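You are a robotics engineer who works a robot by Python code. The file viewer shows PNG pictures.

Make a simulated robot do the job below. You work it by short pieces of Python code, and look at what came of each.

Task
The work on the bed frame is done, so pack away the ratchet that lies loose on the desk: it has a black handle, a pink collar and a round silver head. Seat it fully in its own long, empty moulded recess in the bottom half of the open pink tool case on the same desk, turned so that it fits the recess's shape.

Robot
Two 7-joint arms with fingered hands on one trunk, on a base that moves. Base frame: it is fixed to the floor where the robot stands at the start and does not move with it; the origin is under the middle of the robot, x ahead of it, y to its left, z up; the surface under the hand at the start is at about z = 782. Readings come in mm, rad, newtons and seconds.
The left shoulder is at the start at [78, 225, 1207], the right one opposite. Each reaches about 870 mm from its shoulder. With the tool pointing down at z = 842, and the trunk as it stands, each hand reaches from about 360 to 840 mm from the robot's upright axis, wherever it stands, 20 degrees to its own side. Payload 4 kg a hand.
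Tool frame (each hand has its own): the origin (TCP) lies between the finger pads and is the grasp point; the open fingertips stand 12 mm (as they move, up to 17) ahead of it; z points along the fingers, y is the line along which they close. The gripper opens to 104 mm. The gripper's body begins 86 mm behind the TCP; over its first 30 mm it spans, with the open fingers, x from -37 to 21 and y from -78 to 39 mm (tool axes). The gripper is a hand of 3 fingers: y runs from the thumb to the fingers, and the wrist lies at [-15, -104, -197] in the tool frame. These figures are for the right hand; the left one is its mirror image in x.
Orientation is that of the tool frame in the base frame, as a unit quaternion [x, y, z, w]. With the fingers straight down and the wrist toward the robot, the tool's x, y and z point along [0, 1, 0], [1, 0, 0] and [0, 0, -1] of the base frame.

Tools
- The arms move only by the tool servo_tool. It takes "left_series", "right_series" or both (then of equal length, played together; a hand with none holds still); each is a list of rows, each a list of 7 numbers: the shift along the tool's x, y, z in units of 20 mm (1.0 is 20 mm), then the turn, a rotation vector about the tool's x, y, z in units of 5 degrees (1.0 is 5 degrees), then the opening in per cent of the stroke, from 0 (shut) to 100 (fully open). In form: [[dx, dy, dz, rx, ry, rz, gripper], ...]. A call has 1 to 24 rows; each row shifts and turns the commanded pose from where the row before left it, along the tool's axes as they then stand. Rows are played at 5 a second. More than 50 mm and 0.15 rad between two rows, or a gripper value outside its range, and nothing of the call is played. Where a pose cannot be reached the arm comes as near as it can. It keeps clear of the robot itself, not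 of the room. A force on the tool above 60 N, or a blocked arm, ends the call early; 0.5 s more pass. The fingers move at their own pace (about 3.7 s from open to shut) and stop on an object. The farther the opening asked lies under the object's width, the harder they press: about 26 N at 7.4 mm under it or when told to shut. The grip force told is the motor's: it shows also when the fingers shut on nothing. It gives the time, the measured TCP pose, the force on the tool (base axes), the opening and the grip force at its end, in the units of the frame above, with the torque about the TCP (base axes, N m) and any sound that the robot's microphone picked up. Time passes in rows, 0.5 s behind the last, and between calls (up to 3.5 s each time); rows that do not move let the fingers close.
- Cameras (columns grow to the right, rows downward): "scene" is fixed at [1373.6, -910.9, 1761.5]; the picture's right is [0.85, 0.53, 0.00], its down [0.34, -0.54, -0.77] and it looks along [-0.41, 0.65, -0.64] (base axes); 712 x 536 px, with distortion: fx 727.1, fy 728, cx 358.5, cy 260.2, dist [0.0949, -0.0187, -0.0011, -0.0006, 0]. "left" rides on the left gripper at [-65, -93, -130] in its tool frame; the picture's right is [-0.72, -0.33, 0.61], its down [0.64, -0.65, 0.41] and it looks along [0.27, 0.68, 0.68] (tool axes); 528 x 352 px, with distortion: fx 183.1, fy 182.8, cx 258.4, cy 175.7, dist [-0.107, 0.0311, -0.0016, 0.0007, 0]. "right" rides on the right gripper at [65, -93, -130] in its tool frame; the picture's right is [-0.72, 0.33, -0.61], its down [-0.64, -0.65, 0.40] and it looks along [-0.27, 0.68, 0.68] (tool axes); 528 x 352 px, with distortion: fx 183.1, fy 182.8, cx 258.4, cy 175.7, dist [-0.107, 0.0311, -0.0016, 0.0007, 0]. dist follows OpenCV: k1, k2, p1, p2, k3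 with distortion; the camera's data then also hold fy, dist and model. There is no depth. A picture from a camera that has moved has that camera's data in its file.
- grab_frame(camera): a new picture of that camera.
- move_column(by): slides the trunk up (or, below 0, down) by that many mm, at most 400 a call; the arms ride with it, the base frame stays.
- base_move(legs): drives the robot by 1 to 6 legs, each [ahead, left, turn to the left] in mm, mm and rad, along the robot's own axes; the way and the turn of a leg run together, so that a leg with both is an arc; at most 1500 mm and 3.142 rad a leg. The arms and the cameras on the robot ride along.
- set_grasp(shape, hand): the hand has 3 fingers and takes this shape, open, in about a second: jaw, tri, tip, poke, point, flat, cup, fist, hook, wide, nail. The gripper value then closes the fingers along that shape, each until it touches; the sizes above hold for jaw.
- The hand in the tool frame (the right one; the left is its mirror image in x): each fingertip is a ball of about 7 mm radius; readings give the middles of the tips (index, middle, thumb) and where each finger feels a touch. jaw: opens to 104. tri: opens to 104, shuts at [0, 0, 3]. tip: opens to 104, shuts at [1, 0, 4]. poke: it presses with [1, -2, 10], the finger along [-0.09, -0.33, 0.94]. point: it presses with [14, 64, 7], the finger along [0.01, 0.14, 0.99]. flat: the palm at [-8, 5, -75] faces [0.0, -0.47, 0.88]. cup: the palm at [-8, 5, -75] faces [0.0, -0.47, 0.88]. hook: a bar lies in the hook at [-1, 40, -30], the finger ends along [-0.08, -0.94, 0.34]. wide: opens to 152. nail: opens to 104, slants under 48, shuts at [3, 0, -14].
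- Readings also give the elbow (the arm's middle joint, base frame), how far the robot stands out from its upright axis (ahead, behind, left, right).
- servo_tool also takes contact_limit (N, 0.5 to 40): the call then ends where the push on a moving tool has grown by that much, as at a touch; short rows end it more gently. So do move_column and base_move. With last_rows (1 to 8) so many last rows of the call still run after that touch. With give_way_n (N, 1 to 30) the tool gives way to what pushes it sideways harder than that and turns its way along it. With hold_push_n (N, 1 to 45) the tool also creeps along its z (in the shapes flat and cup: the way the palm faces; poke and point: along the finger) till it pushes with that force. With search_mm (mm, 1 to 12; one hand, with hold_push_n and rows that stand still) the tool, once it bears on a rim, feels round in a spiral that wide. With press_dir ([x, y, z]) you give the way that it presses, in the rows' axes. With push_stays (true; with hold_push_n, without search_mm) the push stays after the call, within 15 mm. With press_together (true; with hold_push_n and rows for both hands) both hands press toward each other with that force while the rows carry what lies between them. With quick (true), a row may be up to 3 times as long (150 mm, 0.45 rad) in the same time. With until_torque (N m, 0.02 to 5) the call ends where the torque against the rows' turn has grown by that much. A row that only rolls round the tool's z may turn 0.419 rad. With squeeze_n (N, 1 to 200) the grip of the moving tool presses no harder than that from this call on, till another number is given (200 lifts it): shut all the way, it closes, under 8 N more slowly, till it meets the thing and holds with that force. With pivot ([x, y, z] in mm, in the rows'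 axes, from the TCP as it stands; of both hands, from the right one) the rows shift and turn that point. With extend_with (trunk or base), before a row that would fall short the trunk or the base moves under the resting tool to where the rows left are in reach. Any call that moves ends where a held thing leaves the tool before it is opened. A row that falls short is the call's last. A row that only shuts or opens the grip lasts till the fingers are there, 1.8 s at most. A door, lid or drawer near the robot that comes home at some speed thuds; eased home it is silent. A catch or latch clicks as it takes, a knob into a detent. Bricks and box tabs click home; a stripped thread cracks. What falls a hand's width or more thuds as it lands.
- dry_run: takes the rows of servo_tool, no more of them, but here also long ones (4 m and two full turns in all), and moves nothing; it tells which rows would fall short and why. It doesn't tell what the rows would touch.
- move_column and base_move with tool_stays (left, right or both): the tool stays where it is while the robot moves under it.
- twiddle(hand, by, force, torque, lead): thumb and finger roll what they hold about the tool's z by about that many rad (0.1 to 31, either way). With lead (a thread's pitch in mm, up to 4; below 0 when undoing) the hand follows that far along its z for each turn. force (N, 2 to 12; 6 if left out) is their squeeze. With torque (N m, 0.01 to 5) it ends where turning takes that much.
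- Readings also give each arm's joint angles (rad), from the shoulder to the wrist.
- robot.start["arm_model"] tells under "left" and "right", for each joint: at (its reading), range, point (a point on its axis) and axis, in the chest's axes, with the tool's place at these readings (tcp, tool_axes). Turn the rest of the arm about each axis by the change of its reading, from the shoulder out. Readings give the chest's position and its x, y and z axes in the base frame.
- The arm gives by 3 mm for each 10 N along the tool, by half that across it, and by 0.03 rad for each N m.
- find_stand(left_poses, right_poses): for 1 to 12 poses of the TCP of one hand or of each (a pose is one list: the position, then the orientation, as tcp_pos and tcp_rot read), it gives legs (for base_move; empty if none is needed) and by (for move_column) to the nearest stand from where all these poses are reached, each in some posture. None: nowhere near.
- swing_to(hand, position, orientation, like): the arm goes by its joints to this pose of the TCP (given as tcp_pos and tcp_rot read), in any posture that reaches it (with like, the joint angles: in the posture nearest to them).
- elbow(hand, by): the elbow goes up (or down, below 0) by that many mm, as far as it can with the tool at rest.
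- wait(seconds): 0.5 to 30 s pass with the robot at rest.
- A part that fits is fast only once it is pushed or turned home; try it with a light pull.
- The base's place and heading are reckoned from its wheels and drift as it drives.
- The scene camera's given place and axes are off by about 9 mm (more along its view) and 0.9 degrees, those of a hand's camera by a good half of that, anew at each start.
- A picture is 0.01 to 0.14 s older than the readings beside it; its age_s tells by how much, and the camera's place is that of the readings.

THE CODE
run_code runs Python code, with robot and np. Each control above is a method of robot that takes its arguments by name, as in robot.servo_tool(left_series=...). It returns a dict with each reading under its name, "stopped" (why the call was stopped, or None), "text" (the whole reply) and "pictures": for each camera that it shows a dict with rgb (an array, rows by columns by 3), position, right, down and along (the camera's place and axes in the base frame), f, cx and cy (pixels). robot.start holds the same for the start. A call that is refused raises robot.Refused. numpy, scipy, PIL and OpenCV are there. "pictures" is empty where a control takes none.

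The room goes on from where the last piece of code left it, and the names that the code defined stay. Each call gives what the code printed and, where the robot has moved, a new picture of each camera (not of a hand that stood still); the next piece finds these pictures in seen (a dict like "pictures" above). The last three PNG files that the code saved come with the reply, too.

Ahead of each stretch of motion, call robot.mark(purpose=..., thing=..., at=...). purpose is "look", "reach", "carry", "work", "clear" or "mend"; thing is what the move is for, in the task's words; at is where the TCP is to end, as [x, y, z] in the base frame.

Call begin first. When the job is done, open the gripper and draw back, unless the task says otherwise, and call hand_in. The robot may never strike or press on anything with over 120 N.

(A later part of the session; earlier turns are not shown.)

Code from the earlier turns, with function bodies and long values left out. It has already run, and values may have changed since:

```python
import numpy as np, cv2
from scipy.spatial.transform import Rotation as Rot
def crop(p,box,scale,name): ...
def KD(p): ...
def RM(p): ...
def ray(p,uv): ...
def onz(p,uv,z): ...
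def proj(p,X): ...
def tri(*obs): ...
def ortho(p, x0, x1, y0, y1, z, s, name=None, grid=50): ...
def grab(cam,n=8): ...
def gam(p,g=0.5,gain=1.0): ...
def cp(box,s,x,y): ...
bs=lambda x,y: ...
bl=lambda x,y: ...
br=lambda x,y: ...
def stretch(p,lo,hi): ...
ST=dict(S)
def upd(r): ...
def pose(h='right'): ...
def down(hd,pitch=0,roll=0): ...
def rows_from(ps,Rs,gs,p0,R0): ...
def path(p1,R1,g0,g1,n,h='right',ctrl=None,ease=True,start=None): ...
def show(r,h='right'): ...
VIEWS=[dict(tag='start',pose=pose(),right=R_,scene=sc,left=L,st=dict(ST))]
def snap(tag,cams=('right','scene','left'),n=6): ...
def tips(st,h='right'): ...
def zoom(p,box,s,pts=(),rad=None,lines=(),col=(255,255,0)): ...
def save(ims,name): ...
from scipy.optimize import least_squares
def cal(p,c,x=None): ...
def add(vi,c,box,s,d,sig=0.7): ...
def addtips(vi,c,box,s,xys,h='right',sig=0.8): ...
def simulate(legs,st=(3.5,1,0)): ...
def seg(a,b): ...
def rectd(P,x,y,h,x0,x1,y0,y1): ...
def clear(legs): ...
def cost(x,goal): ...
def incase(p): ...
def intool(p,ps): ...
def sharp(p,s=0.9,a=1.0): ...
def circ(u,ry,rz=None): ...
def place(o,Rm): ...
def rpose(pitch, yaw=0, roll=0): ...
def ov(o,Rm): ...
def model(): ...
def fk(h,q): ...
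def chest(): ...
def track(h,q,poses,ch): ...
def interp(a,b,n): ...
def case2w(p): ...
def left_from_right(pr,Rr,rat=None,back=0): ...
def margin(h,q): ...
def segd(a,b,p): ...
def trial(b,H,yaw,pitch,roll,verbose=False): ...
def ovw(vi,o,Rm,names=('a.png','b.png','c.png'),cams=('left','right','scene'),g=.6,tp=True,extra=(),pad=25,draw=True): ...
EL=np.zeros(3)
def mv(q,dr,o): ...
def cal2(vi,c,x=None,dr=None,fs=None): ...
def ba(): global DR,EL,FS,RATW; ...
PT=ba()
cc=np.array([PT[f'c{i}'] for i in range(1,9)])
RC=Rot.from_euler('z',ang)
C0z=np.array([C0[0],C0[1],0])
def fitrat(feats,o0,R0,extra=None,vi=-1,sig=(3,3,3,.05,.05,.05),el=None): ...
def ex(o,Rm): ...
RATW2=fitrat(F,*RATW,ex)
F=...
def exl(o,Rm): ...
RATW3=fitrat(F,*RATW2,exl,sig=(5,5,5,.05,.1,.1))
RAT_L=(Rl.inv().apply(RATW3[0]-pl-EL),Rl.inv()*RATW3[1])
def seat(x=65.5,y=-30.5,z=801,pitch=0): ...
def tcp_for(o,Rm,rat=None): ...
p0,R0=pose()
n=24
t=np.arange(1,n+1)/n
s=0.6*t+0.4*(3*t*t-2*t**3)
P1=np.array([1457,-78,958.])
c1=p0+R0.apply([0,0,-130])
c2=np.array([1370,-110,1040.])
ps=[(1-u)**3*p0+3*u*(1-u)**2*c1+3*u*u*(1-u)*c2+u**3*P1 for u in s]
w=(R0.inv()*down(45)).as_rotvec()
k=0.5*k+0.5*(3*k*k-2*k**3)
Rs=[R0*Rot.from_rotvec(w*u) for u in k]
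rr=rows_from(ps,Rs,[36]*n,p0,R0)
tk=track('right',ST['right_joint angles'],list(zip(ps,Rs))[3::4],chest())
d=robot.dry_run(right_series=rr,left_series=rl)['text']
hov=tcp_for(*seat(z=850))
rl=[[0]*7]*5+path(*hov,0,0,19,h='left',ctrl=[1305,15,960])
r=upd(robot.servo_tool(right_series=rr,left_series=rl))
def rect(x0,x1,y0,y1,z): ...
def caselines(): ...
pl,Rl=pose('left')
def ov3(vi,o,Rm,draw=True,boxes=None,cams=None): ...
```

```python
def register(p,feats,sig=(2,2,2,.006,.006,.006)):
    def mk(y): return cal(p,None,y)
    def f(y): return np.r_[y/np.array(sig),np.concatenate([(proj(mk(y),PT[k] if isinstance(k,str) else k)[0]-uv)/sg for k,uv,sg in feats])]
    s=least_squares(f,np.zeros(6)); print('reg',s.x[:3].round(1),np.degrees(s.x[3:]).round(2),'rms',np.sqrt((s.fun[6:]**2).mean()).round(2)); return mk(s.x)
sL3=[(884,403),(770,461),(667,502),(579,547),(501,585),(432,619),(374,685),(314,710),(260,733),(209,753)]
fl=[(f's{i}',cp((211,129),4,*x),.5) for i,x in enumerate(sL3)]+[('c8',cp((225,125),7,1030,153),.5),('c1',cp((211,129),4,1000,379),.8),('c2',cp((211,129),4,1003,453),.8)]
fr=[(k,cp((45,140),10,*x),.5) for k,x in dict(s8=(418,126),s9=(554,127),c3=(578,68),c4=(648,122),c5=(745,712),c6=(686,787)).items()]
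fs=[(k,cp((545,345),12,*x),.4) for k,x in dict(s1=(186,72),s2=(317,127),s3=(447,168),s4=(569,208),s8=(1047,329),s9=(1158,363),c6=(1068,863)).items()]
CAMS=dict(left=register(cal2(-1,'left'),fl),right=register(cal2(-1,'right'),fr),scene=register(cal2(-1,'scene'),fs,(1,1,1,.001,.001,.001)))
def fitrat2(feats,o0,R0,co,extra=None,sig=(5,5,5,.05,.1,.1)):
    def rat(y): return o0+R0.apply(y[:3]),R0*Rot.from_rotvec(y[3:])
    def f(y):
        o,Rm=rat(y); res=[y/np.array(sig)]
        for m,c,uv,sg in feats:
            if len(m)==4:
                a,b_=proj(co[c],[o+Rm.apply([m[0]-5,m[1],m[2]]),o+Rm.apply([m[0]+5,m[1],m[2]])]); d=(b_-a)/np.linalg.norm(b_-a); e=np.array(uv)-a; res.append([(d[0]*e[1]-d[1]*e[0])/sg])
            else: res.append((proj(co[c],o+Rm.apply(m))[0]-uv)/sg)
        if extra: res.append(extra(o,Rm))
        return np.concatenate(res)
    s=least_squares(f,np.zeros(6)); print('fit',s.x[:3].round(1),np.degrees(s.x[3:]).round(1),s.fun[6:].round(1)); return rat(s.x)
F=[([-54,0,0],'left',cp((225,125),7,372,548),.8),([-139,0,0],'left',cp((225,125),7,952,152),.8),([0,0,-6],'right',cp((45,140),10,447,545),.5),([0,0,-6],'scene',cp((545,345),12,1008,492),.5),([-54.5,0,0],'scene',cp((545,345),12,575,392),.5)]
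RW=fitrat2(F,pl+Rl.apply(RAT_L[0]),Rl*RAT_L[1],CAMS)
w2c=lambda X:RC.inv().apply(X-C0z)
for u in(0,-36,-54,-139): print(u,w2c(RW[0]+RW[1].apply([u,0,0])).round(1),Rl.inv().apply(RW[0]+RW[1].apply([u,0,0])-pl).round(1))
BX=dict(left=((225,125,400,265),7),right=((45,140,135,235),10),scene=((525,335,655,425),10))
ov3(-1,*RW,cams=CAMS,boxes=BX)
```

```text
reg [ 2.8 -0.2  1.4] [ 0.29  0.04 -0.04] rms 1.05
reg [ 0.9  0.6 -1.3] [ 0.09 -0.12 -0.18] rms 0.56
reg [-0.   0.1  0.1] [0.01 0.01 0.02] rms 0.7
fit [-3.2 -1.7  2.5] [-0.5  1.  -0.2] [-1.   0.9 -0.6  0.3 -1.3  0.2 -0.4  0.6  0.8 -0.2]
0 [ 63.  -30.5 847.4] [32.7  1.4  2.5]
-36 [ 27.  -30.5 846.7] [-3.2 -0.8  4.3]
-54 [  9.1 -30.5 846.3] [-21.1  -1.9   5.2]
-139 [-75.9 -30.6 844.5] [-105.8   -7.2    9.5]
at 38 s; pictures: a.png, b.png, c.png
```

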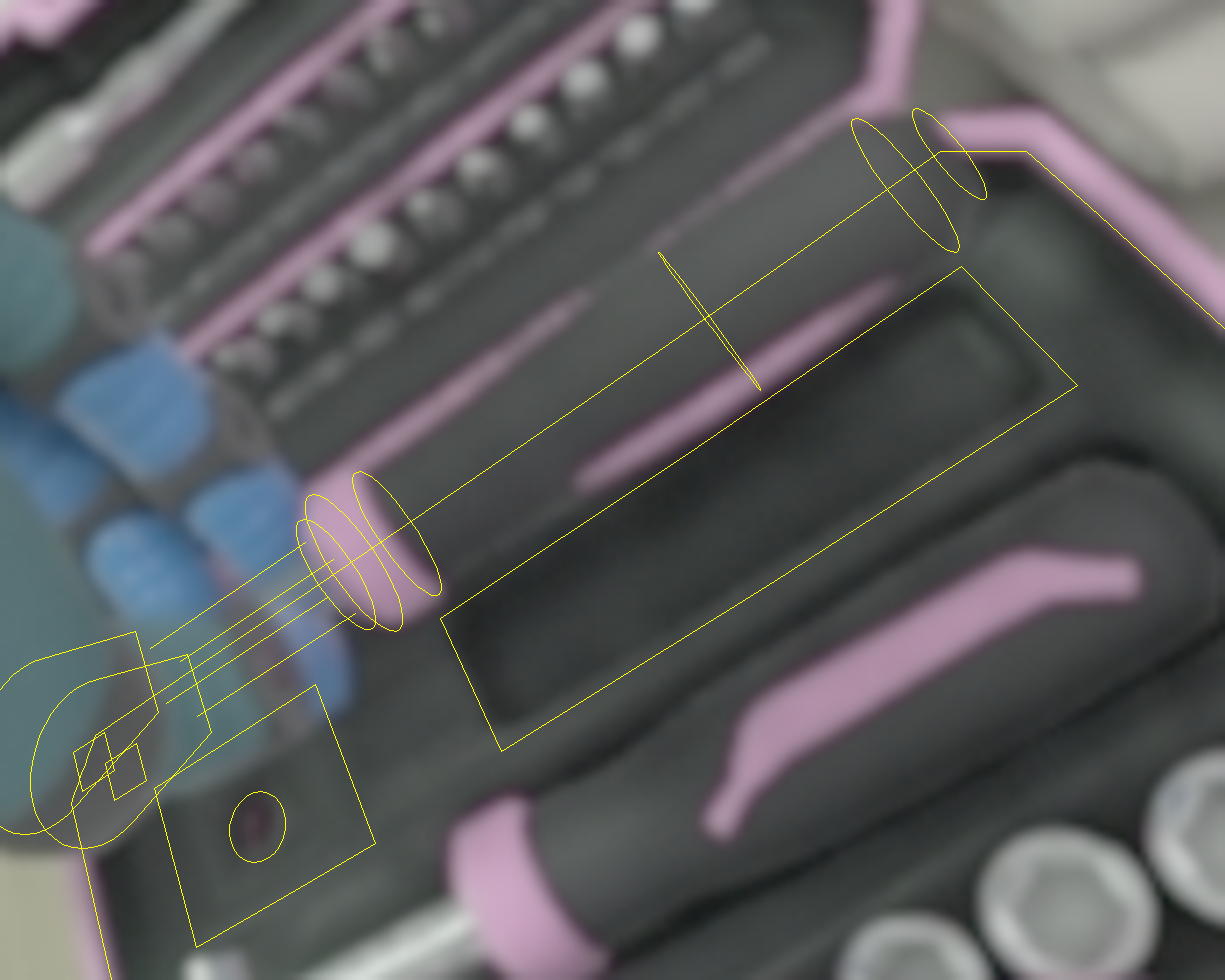

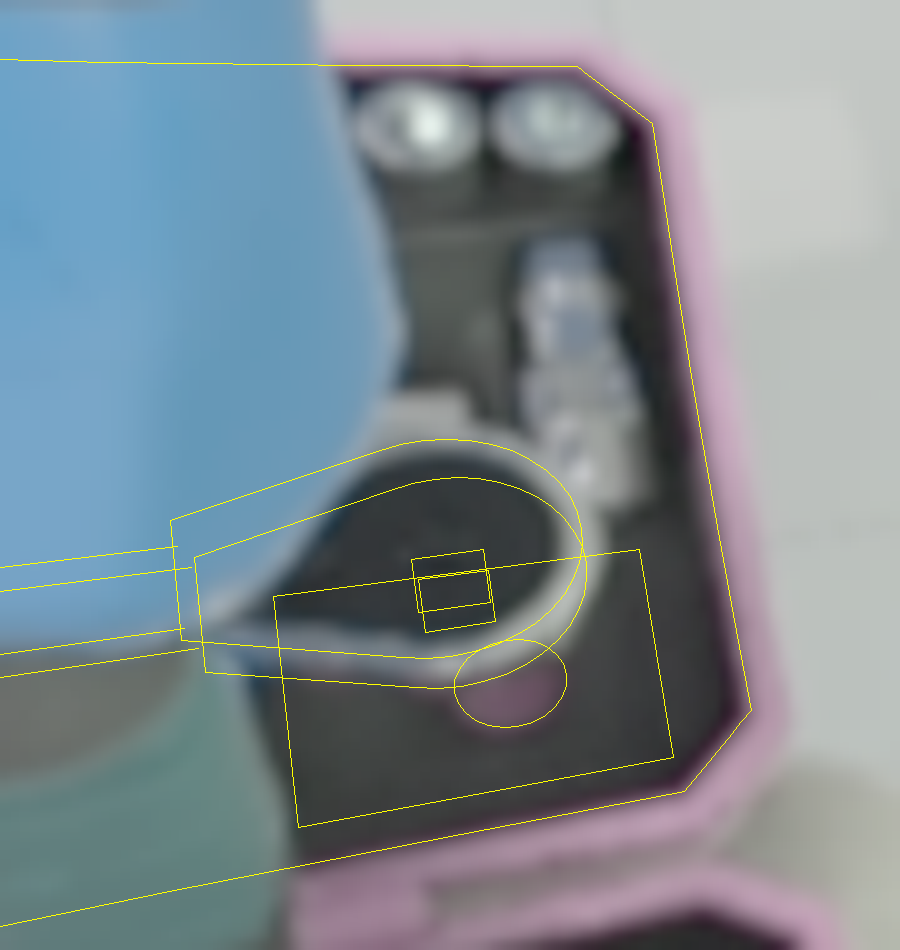

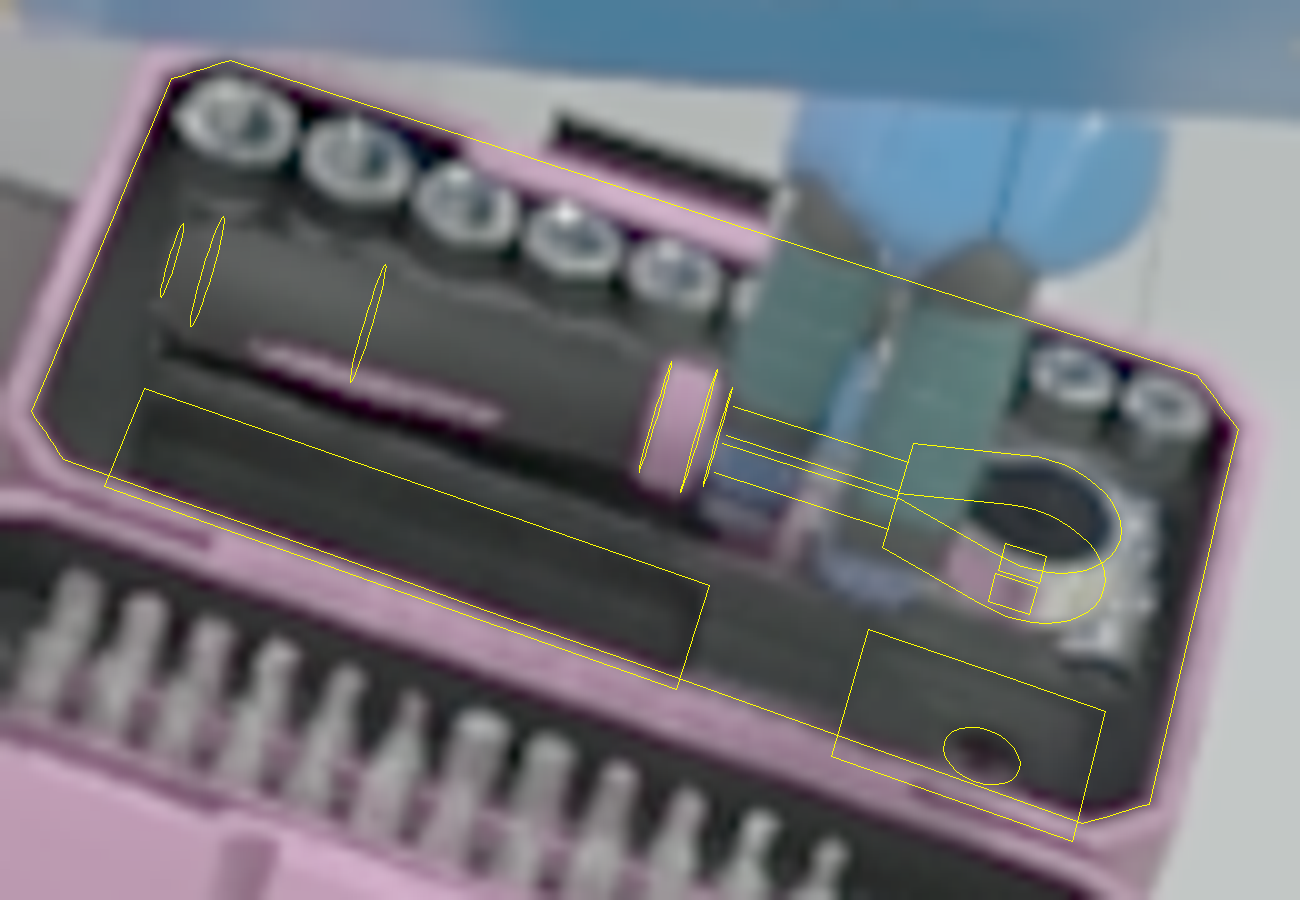

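```python
RAT_L=(Rl.inv().apply(RW[0]-pl),Rl.inv()*RW[1])
tg=tcp_for(*seat(x=65.5,z=815)); print(tg[0],np.degrees((Rl.inv()*tg[1]).as_rotvec()))
robot.mark(purpose='carry',thing='ratchet',at=tcp_for(*seat(z=805))[0].tolist())
r=upd(robot.servo_tool(left_series=path(*tg,0,0,7,h='left'),contact_limit=5)); show(r,'left')
v=snap('low',n=14)
pl,Rl=pose('left')
print(w2c(pl+Rl.apply(RAT_L[0])))
save(zoom(gam(v['left'],.45),(215,110,500,352),5),'a.png'); save(zoom(gam(v['right'],.45),*BX['right']),'b.png'); save(zoom(gam(v['scene'],.45),*BX['scene']),'c.png')
```

```text
[1295.73195429  -17.27215207  819.16668034] [ 0.47772846 -1.19911785  0.01813858]
stopped None
clock: 40.9
left_tcp_pos: [1296.4, -16.3, 819.4]
left_tcp_rot: [0.996, 0.085, -0.025, 0.006]
left_contact_force: [-0.4, 0.7, 1.1]
left_torque: [0.02, -0.01, -0.03]
left_finger_gap: 7.3
left_gripper_force: 19.9
left_shape: jaw
left_fingertips: [[-7.0, 8.9, 3.7], [10.8, 10.4, 2.9], [-3.5, -8.8, 2.0]]
left_touch: [[-7.3, 5.1, 2.9], [11.1, 5.6, 2.8], [-2.4, -4.9, 2.8]]
left_joint angles: [1.18, 0.262, -1.44, 1.459, 1.002, -0.728, 0.4]
left_elbow: [1303.5, 408.5, 1089.8]
left joints allow a turn about the tool's z of: [1.222, -1.745]
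trunk travel left (down, up): [-621.0, 319.0]
robot x, y, heading: [881.5, 285.5, -0.23]
stands out: [693.0, 343.0, 302.0, 512.0]
chest position: [885.1, 280.6, 1204.9]
chest axes: [[0.9739, -0.227, -0.0032], [0.227, 0.9739, 0.0016], [0.0027, -0.0023, 1.0]]
[ 66.26637866 -29.59499903 815.2154544 ]
at 41 s; pictures: scene, left, a.png, b.png, c.png
```

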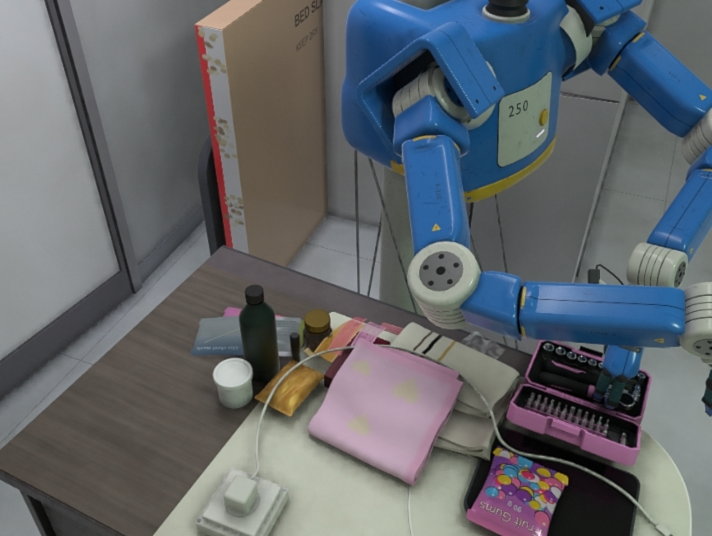

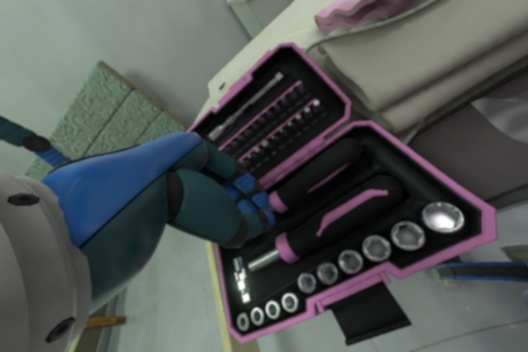

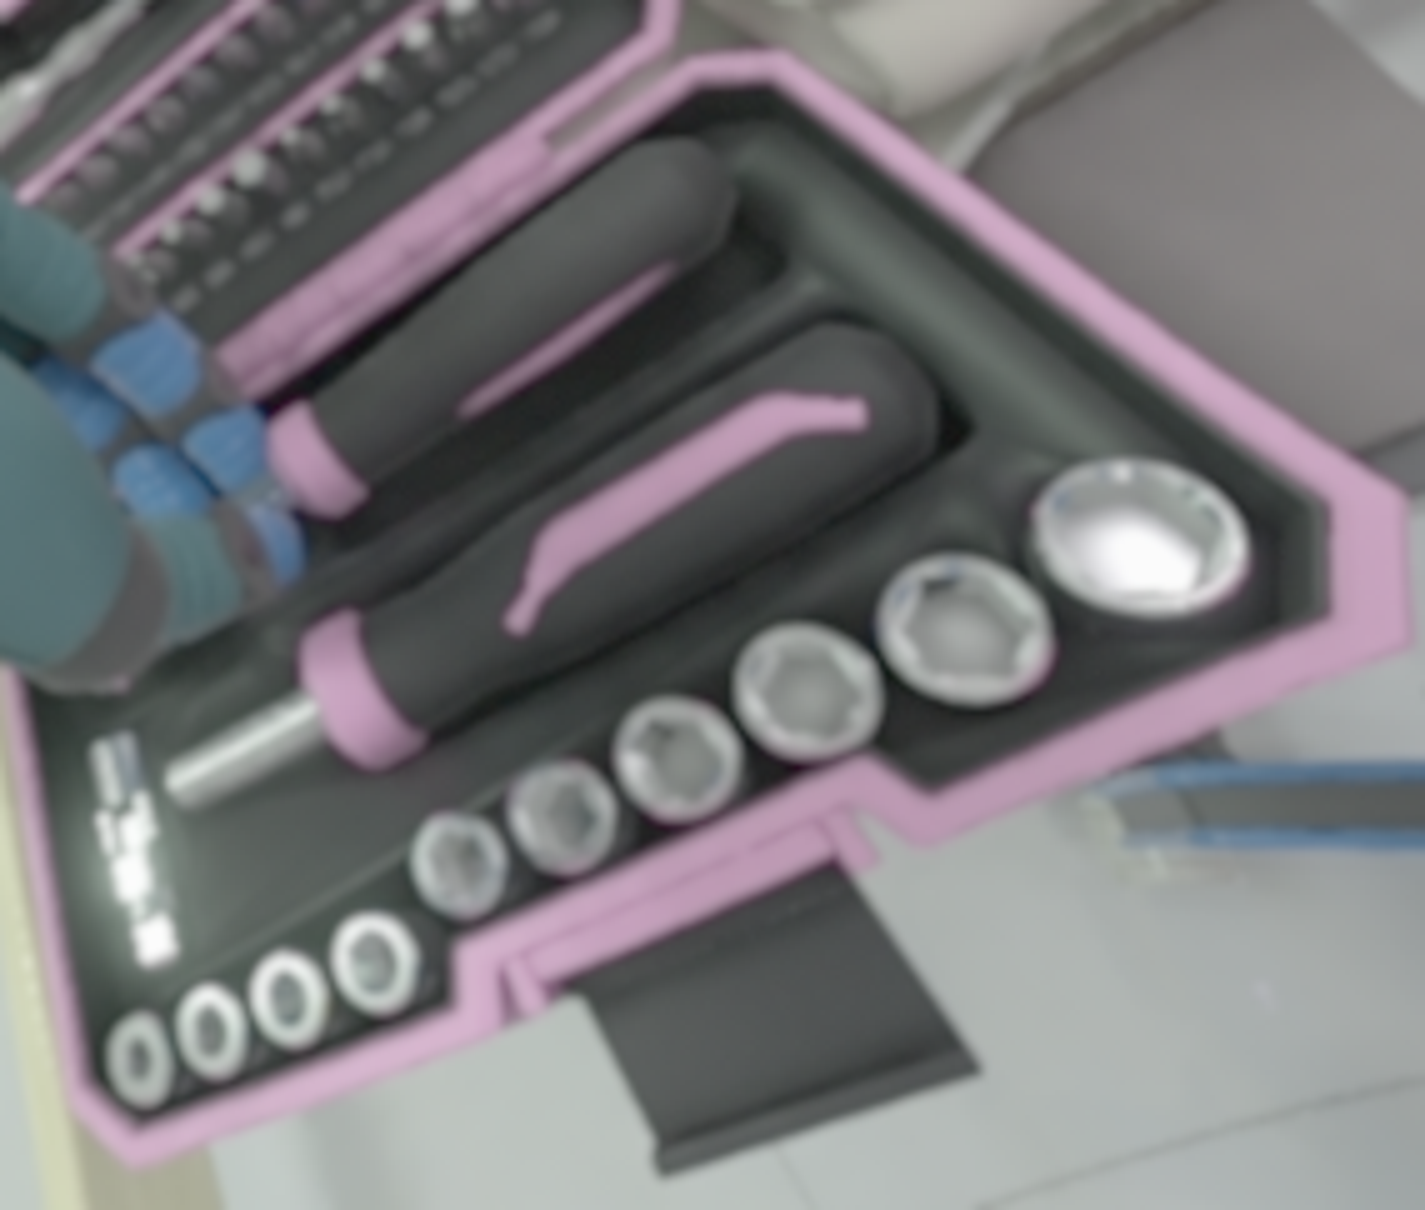

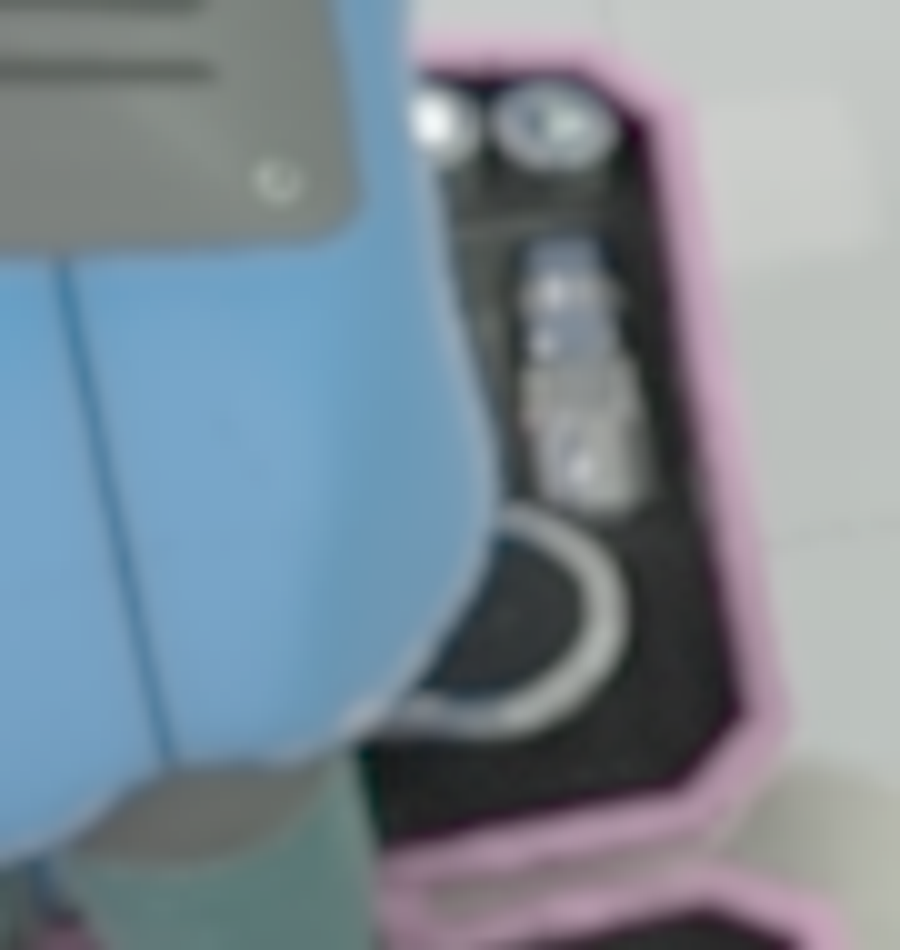

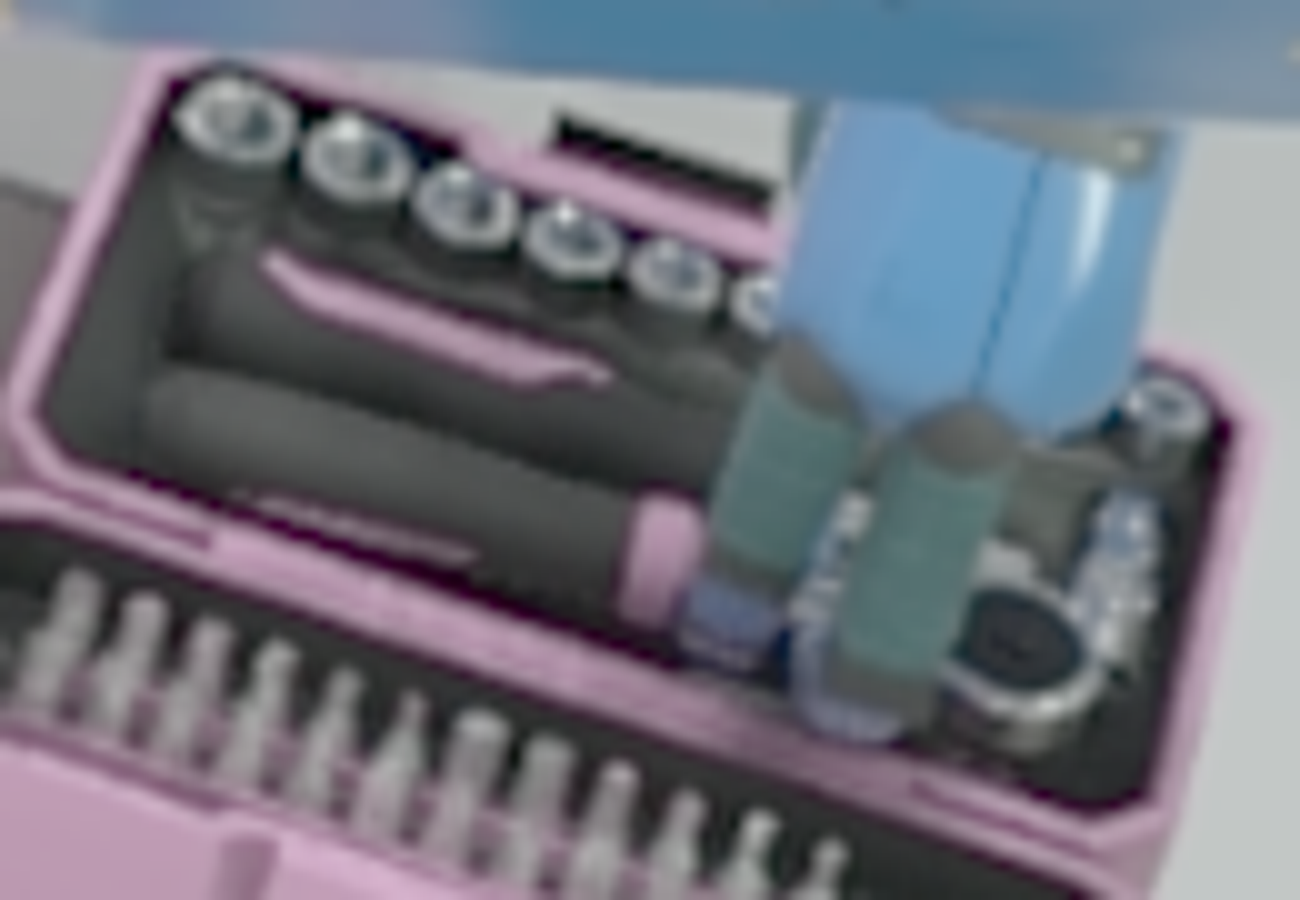

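```python
B=lambda x,y:cp((215,110),5,x,y)
sL4=[(1141,537),(965,628),(808,691),(677,758),(563,818),(459,865),(374,961),(289,997),(211,1030),(140,1060)]
fl=[(f's{i}',B(*x),.5) for i,x in enumerate(sL4)]+[(k,B(*x),.6) for k,x in dict(c8=(770,82),c7=(698,88),c1=(1328,503),c2=(1330,614),c3=(133,1128),c4=(90,1085)).items()]
CAMS=dict(left=register(cal2(-1,'left'),fl),right={**CAMS['right'],'rgb':v['right']['rgb'],'avg':v['right']['avg']},scene={**CAMS['scene'],'rgb':v['scene']['rgb'],'avg':v['scene']['avg']})
F=[([-54,0,0],'left',B(316,459),.8),([-139,0,0],'left',B(716,163),.8),([0,0,-6],'right',cp((45,140),10,488,612),.6),([0,0,-6],'scene',cp((525,335),10,1017,640),.5),([-54.5,0,0],'scene',cp((525,335),10,660,560),.5),([-106,0,0,0],'scene',cp((525,335),10,345,465),.8)]
RW=fitrat2(F,pl+Rl.apply(RAT_L[0]),Rl*RAT_L[1],CAMS,sig=(3,3,3,.05,.05,.05))
for u in(0,-36,-54,-139): print(u,w2c(RW[0]+RW[1].apply([u,0,0])).round(1),Rl.inv().apply(RW[0]+RW[1].apply([u,0,0])-pl).round(1))
ov3(-1,*RW,cams=CAMS,boxes=BX)
```

```text
reg [ 2.7 -0.   0.9] [ 0.12 -0.42  0.05] rms 1.36
fit [-1.  -0.4 -0.6] [-0.8  0.3 -2.5] [-1.3  1.4 -1.1  0.7 -1.   0.7 -1.5  0.1 -0.3 -0.5  0.6]
0 [ 65.3 -29.2 815.8] [31.7  0.9  2. ]
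-36 [ 29.3 -30.8 815.7] [-4.2  0.3  4. ]
-54 [ 11.3 -31.6 815.6] [-22.2  -0.    5. ]
-139 [-73.6 -35.4 815.2] [-107.    -1.6    9.6]
at 41 s; pictures: a.png, b.png, c.png
```

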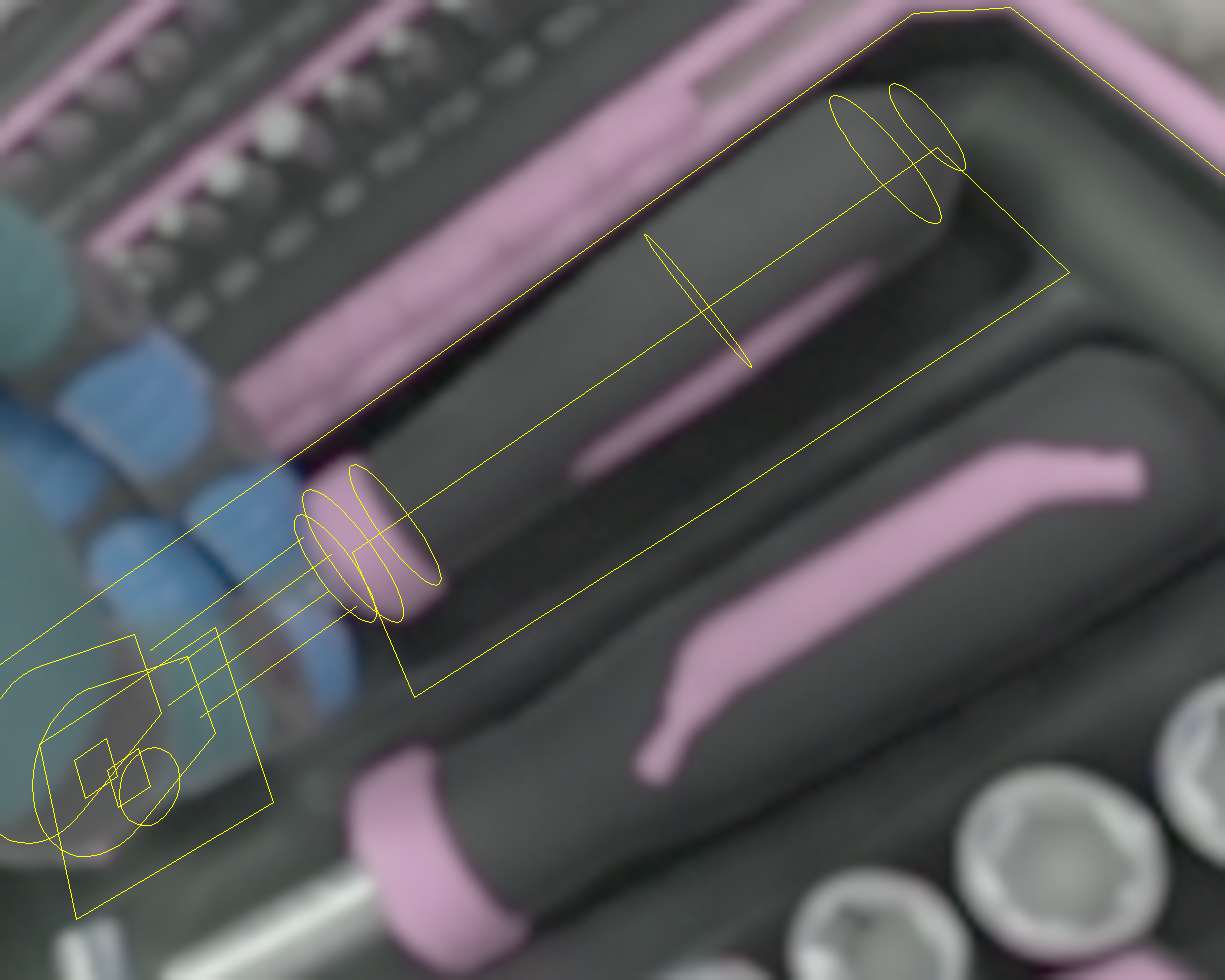

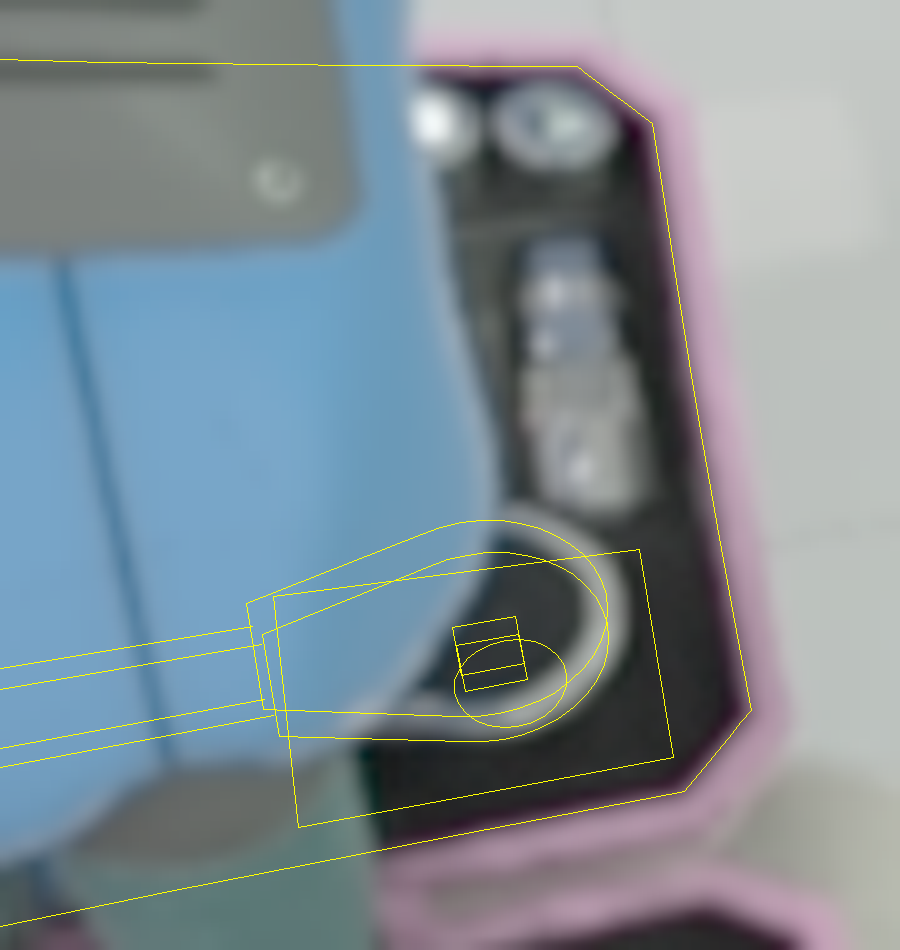

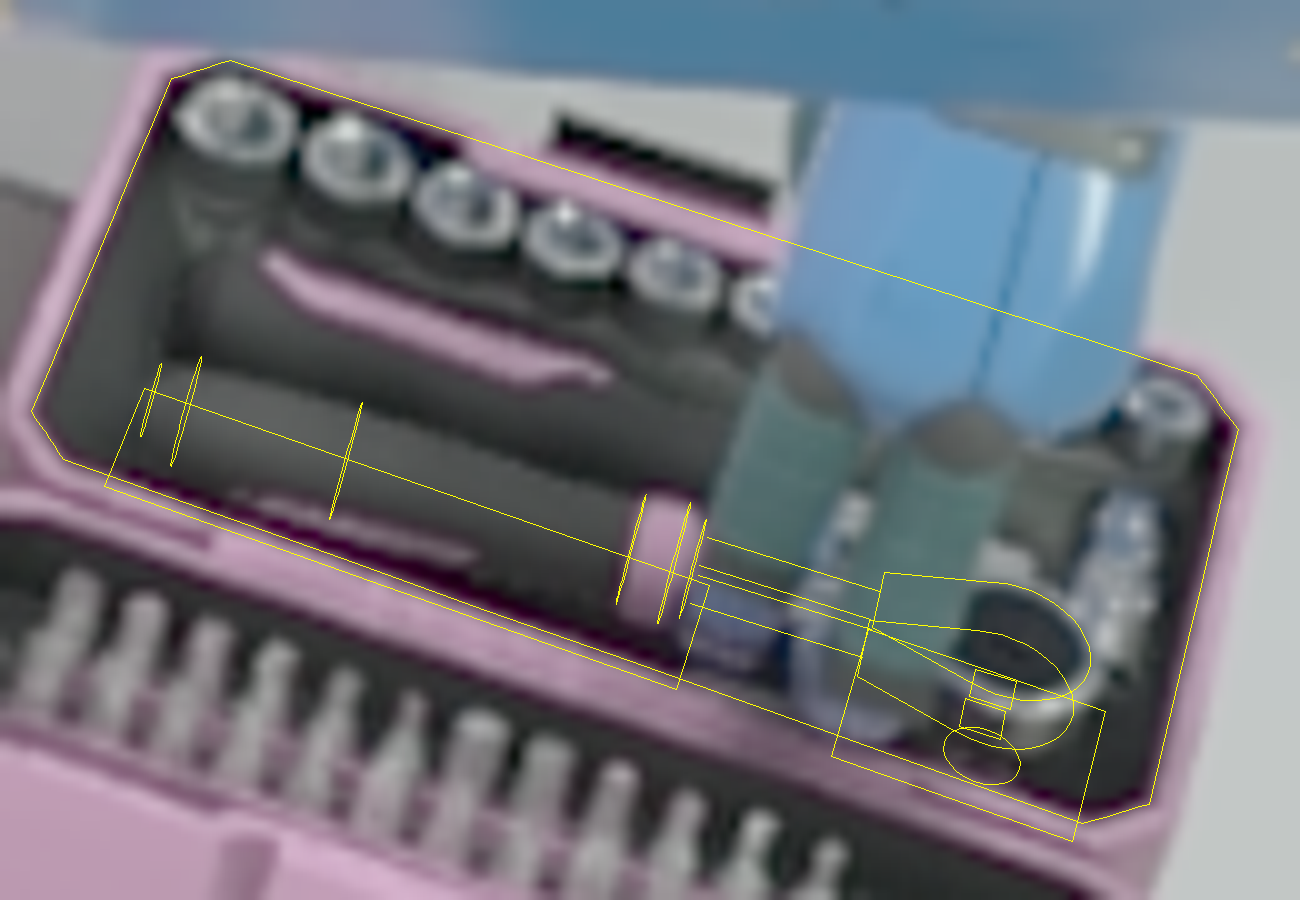

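```python
RAT_L=(Rl.inv().apply(RW[0]-pl),Rl.inv()*RW[1])
tg=tcp_for(*seat(x=65.3,z=811)); tg2=tcp_for(*seat(x=65.3,z=799.5))
rl=path(*tg,0,0,3,h='left',ease=False)+path(*tg2,0,0,8,h='left',ease=False,start=tg)
r=upd(robot.servo_tool(left_series=rl,contact_limit=3.5)); show(r,'left')
v=snap('in',n=14)
pl,Rl=pose('left'); print(w2c(pl+Rl.apply(RAT_L[0])),w2c(tips(ST,'left')))
def recam(v): return dict(left=cal(cal2(-1,'left'),None,np.r_[2.7,0,1,np.radians([.2,-.2,0])]),right={**CAMS['right'],'rgb':v['right']['rgb'],'avg':v['right']['avg']},scene={**CAMS['scene'],'rgb':v['scene']['rgb'],'avg':v['scene']['avg']})
ov3(-1,pl+Rl.apply(RAT_L[0]),Rl*RAT_L[1],cams=recam(v),boxes=BX)
save(zoom(gam(v['left'],.45),(215,110,500,352),5),'a.png')
```

```text
stopped stopped in row 6 (left hand): the force on the tool changed by as much as was asked; the commanded pose now lies on the row's line, as far along as the tool got
clock: 42.6
left_tcp_pos: [1296.3, -17.3, 815.5]
left_tcp_rot: [0.998, 0.064, -0.025, 0.002]
left_contact_force: [0.2, 1.4, 0.5]
left_torque: [-0.08, -0.11, -0.01]
left_finger_gap: 7.8
left_gripper_force: 19.9
left_shape: jaw
left_fingertips: [[-7.1, 8.0, 2.6], [11.1, 8.8, 2.4], [-2.0, -9.5, 2.2]]
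left_touch: [[-6.8, 5.2, 4.4], [11.0, 12.1, 1.9], [-2.2, -5.3, 2.9]]
left_joint angles: [1.189, 0.253, -1.447, 1.428, 1.072, -0.712, 0.311]
left_elbow: [1304.2, 399.8, 1097.0]
left joints allow a turn about the tool's z of: [1.222, -1.745]
trunk travel left (down, up): [-621.0, 319.0]
robot x, y, heading: [881.5, 285.5, -0.23]
stands out: [693.0, 343.0, 303.0, 512.0]
chest position: [883.9, 281.6, 1205.6]
chest axes: [[0.9739, -0.227, -0.0026], [0.227, 0.9739, 0.0012], [0.0022, -0.0017, 1.0]]
stopped in row 6 (left hand): the force on the tool changed by as much as was asked; the commanded pose now lies on the row's line, as far along as the tool got
[ 65.10091307 -31.47909786 811.92662862] [[ 26.42740293 -39.33382867 813.26544799]
 [ 44.62700895 -39.76706328 812.55365549]
 [ 31.18670336 -21.7340517  813.39548599]]
at 43 s; pictures: scene, b.png, c.png, a.png
```

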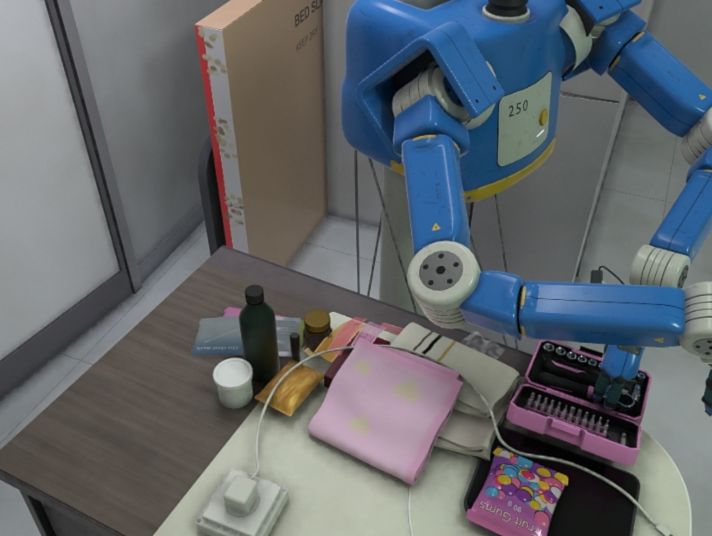

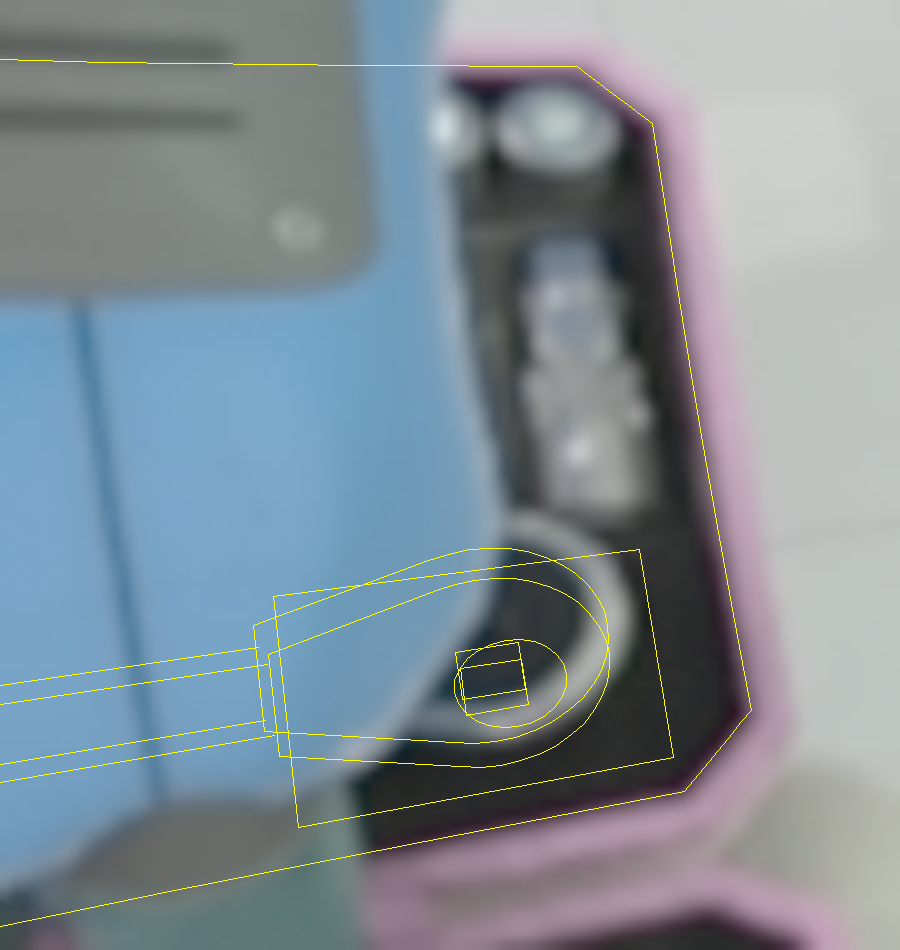

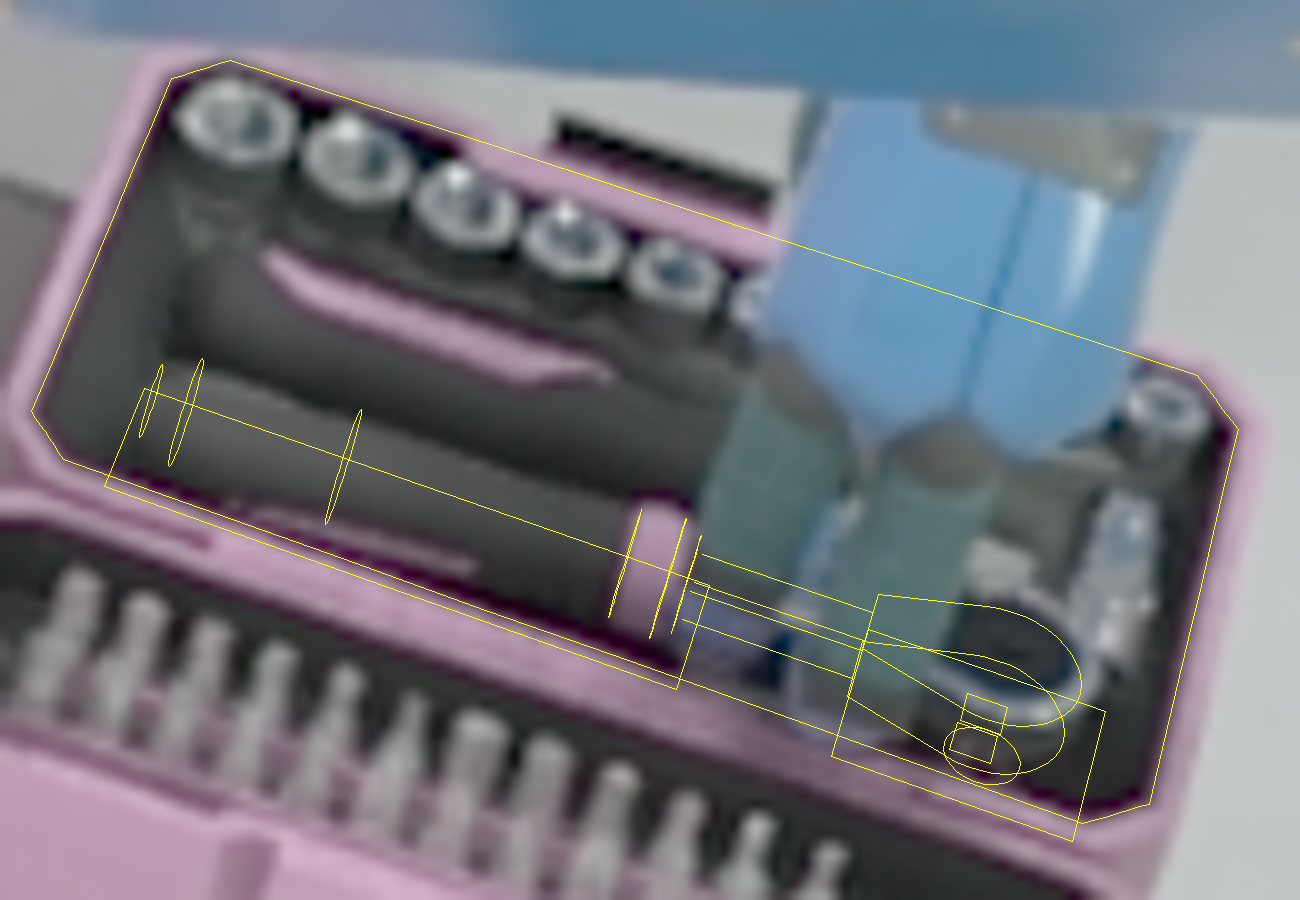

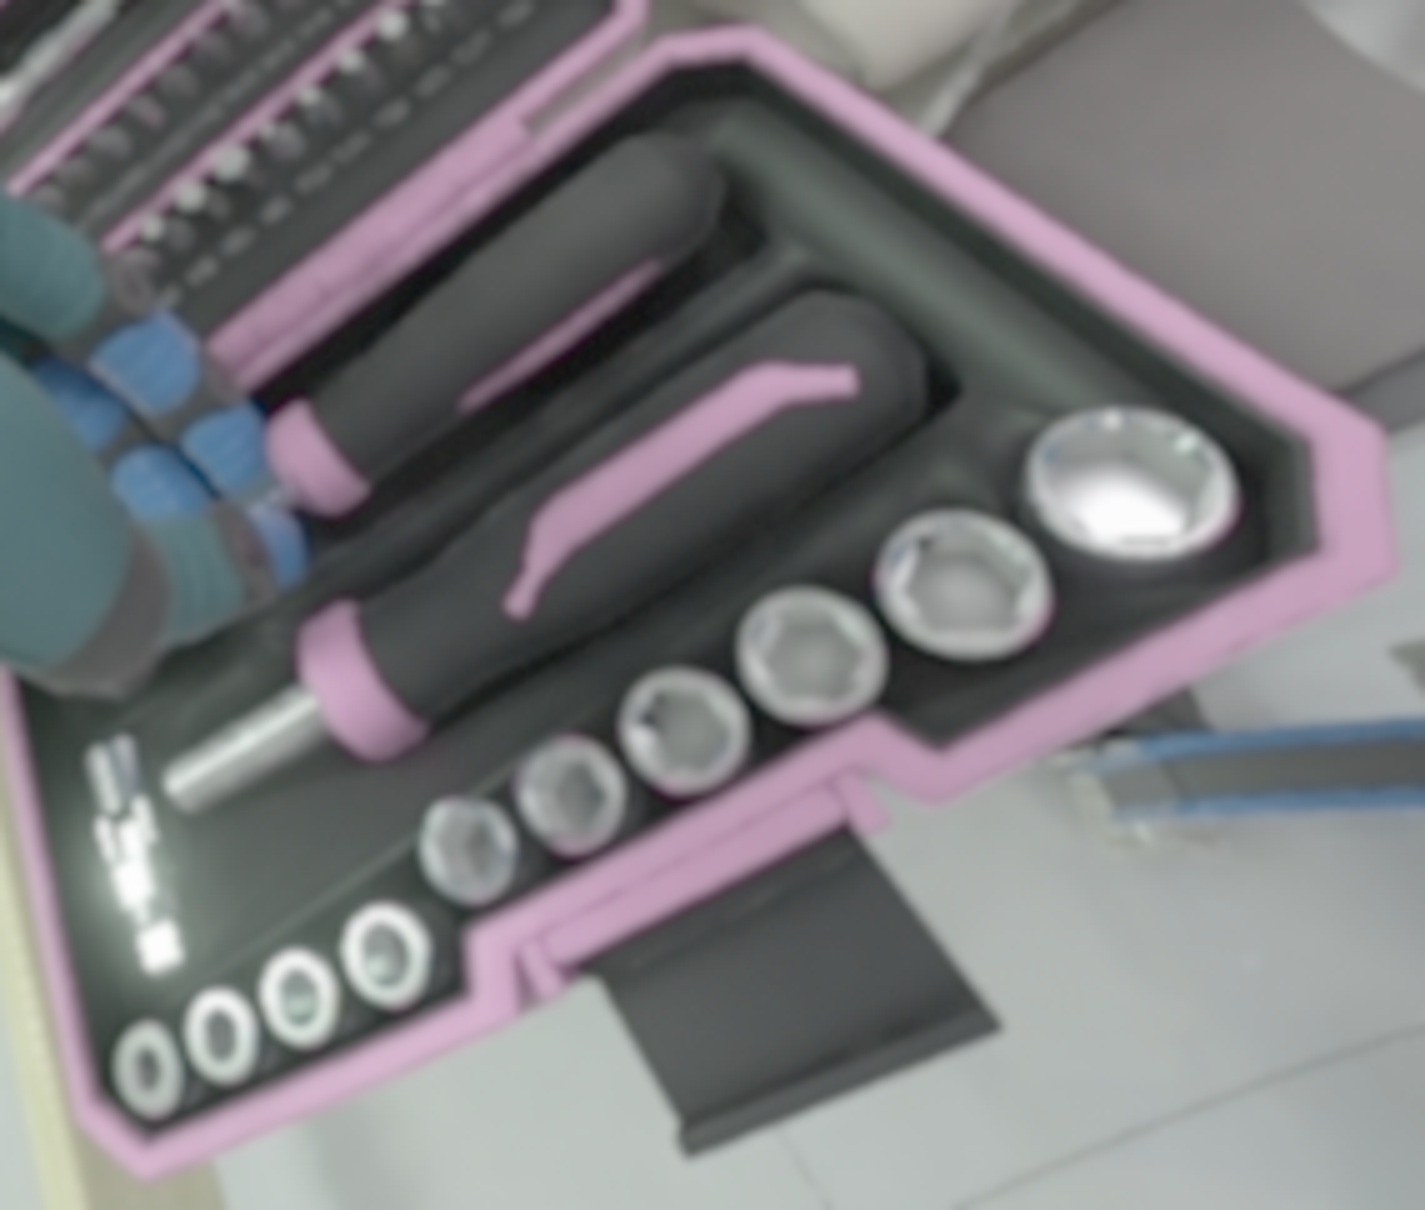

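```python
sL5=[(1132,483),(963,584),(811,656),(684,731),(571,796),(468,849),(385,954),(299,997),(221,1035),(148,1069)]
fl=[(f's{i}',B(*x),.7) for i,x in enumerate(sL5)]+[(k,B(*x),.5) for k,x in dict(c8=(742,60),c7=(671,69),c1=(1308,437),c2=(1320,548),c3=(146,1140),c4=(97,1100)).items()]
CAMS=recam(v); CAMS['left']=register(cal2(-1,'left'),fl)
F=[([-54,0,0],'left',B(315,457),.8),([-138,0,0],'left',B(702,155),.8),([1,0,-6],'right',cp((45,140),10,492,620),.5),([1,0,-6],'scene',cp((525,335),10,1012,652),.5),([-54.5,0,0],'scene',cp((525,335),10,655,570),.5),([-106,0,0,0],'scene',cp((525,335),10,345,472),.8)]
RW=fitrat2(F,pl+Rl.apply(RAT_L[0]),Rl*RAT_L[1],CAMS,sig=(3,3,3,.05,.05,.05))
for u in(0,-36,-54,-139): print(u,w2c(RW[0]+RW[1].apply([u,0,0])).round(1),Rl.inv().apply(RW[0]+RW[1].apply([u,0,0])-pl).round(1))
# roll from the two pink inlays on the handle's sides
def inlay(c,uv,RW,rad=10.3):
    o,d=ray(CAMS[c],uv); o=RW[1].inv().apply(o-RW[0]); d=RW[1].inv().apply(d)
    a=d[1:]@d[1:]; b_=o[1:]@d[1:]; q=b_*b_-a*(o[1:]@o[1:]-rad**2); X=o+d*(-b_-np.sqrt(max(q,0)))/a
    Y=RC.inv().apply(RW[1].apply([0,X[1],X[2]])); return X[0].round(),np.degrees(np.arctan2(Y[2],abs(Y[1]))).round(1)
print('inlay elevation +y side',inlay('left',B(560,337),RW),'-y side',inlay('scene',cp((525,335),10,360,535),RW))
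ov3(-1,*RW,cams=CAMS,boxes=BX)
```

```text
reg [ 5.1 -0.3  2. ] [ 0.42 -0.53  0.02] rms 1.42
fit [-0.3 -2.  -1.2] [-0.9  0.1 -1.7] [-0.6  0.9 -1.2  0.7 -0.7  0.6 -0.7  0.2 -0.6 -0.8  0.5]
0 [ 64.8 -29.4 813.1] [31.4 -1.1  0.9]
-36 [ 28.8 -30.6 812.9] [-4.5 -0.7  2.9]
-54 [ 10.8 -31.2 812.8] [-22.5  -0.5   3.9]
-139 [-74.1 -33.9 812.3] [-107.4    0.6    8.6]
inlay elevation +y side (np.float64(-102.0), np.float64(-5.4)) -y side (np.float64(-100.0), np.float64(-31.4))
at 43 s; pictures: a.png, b.png, c.png
```

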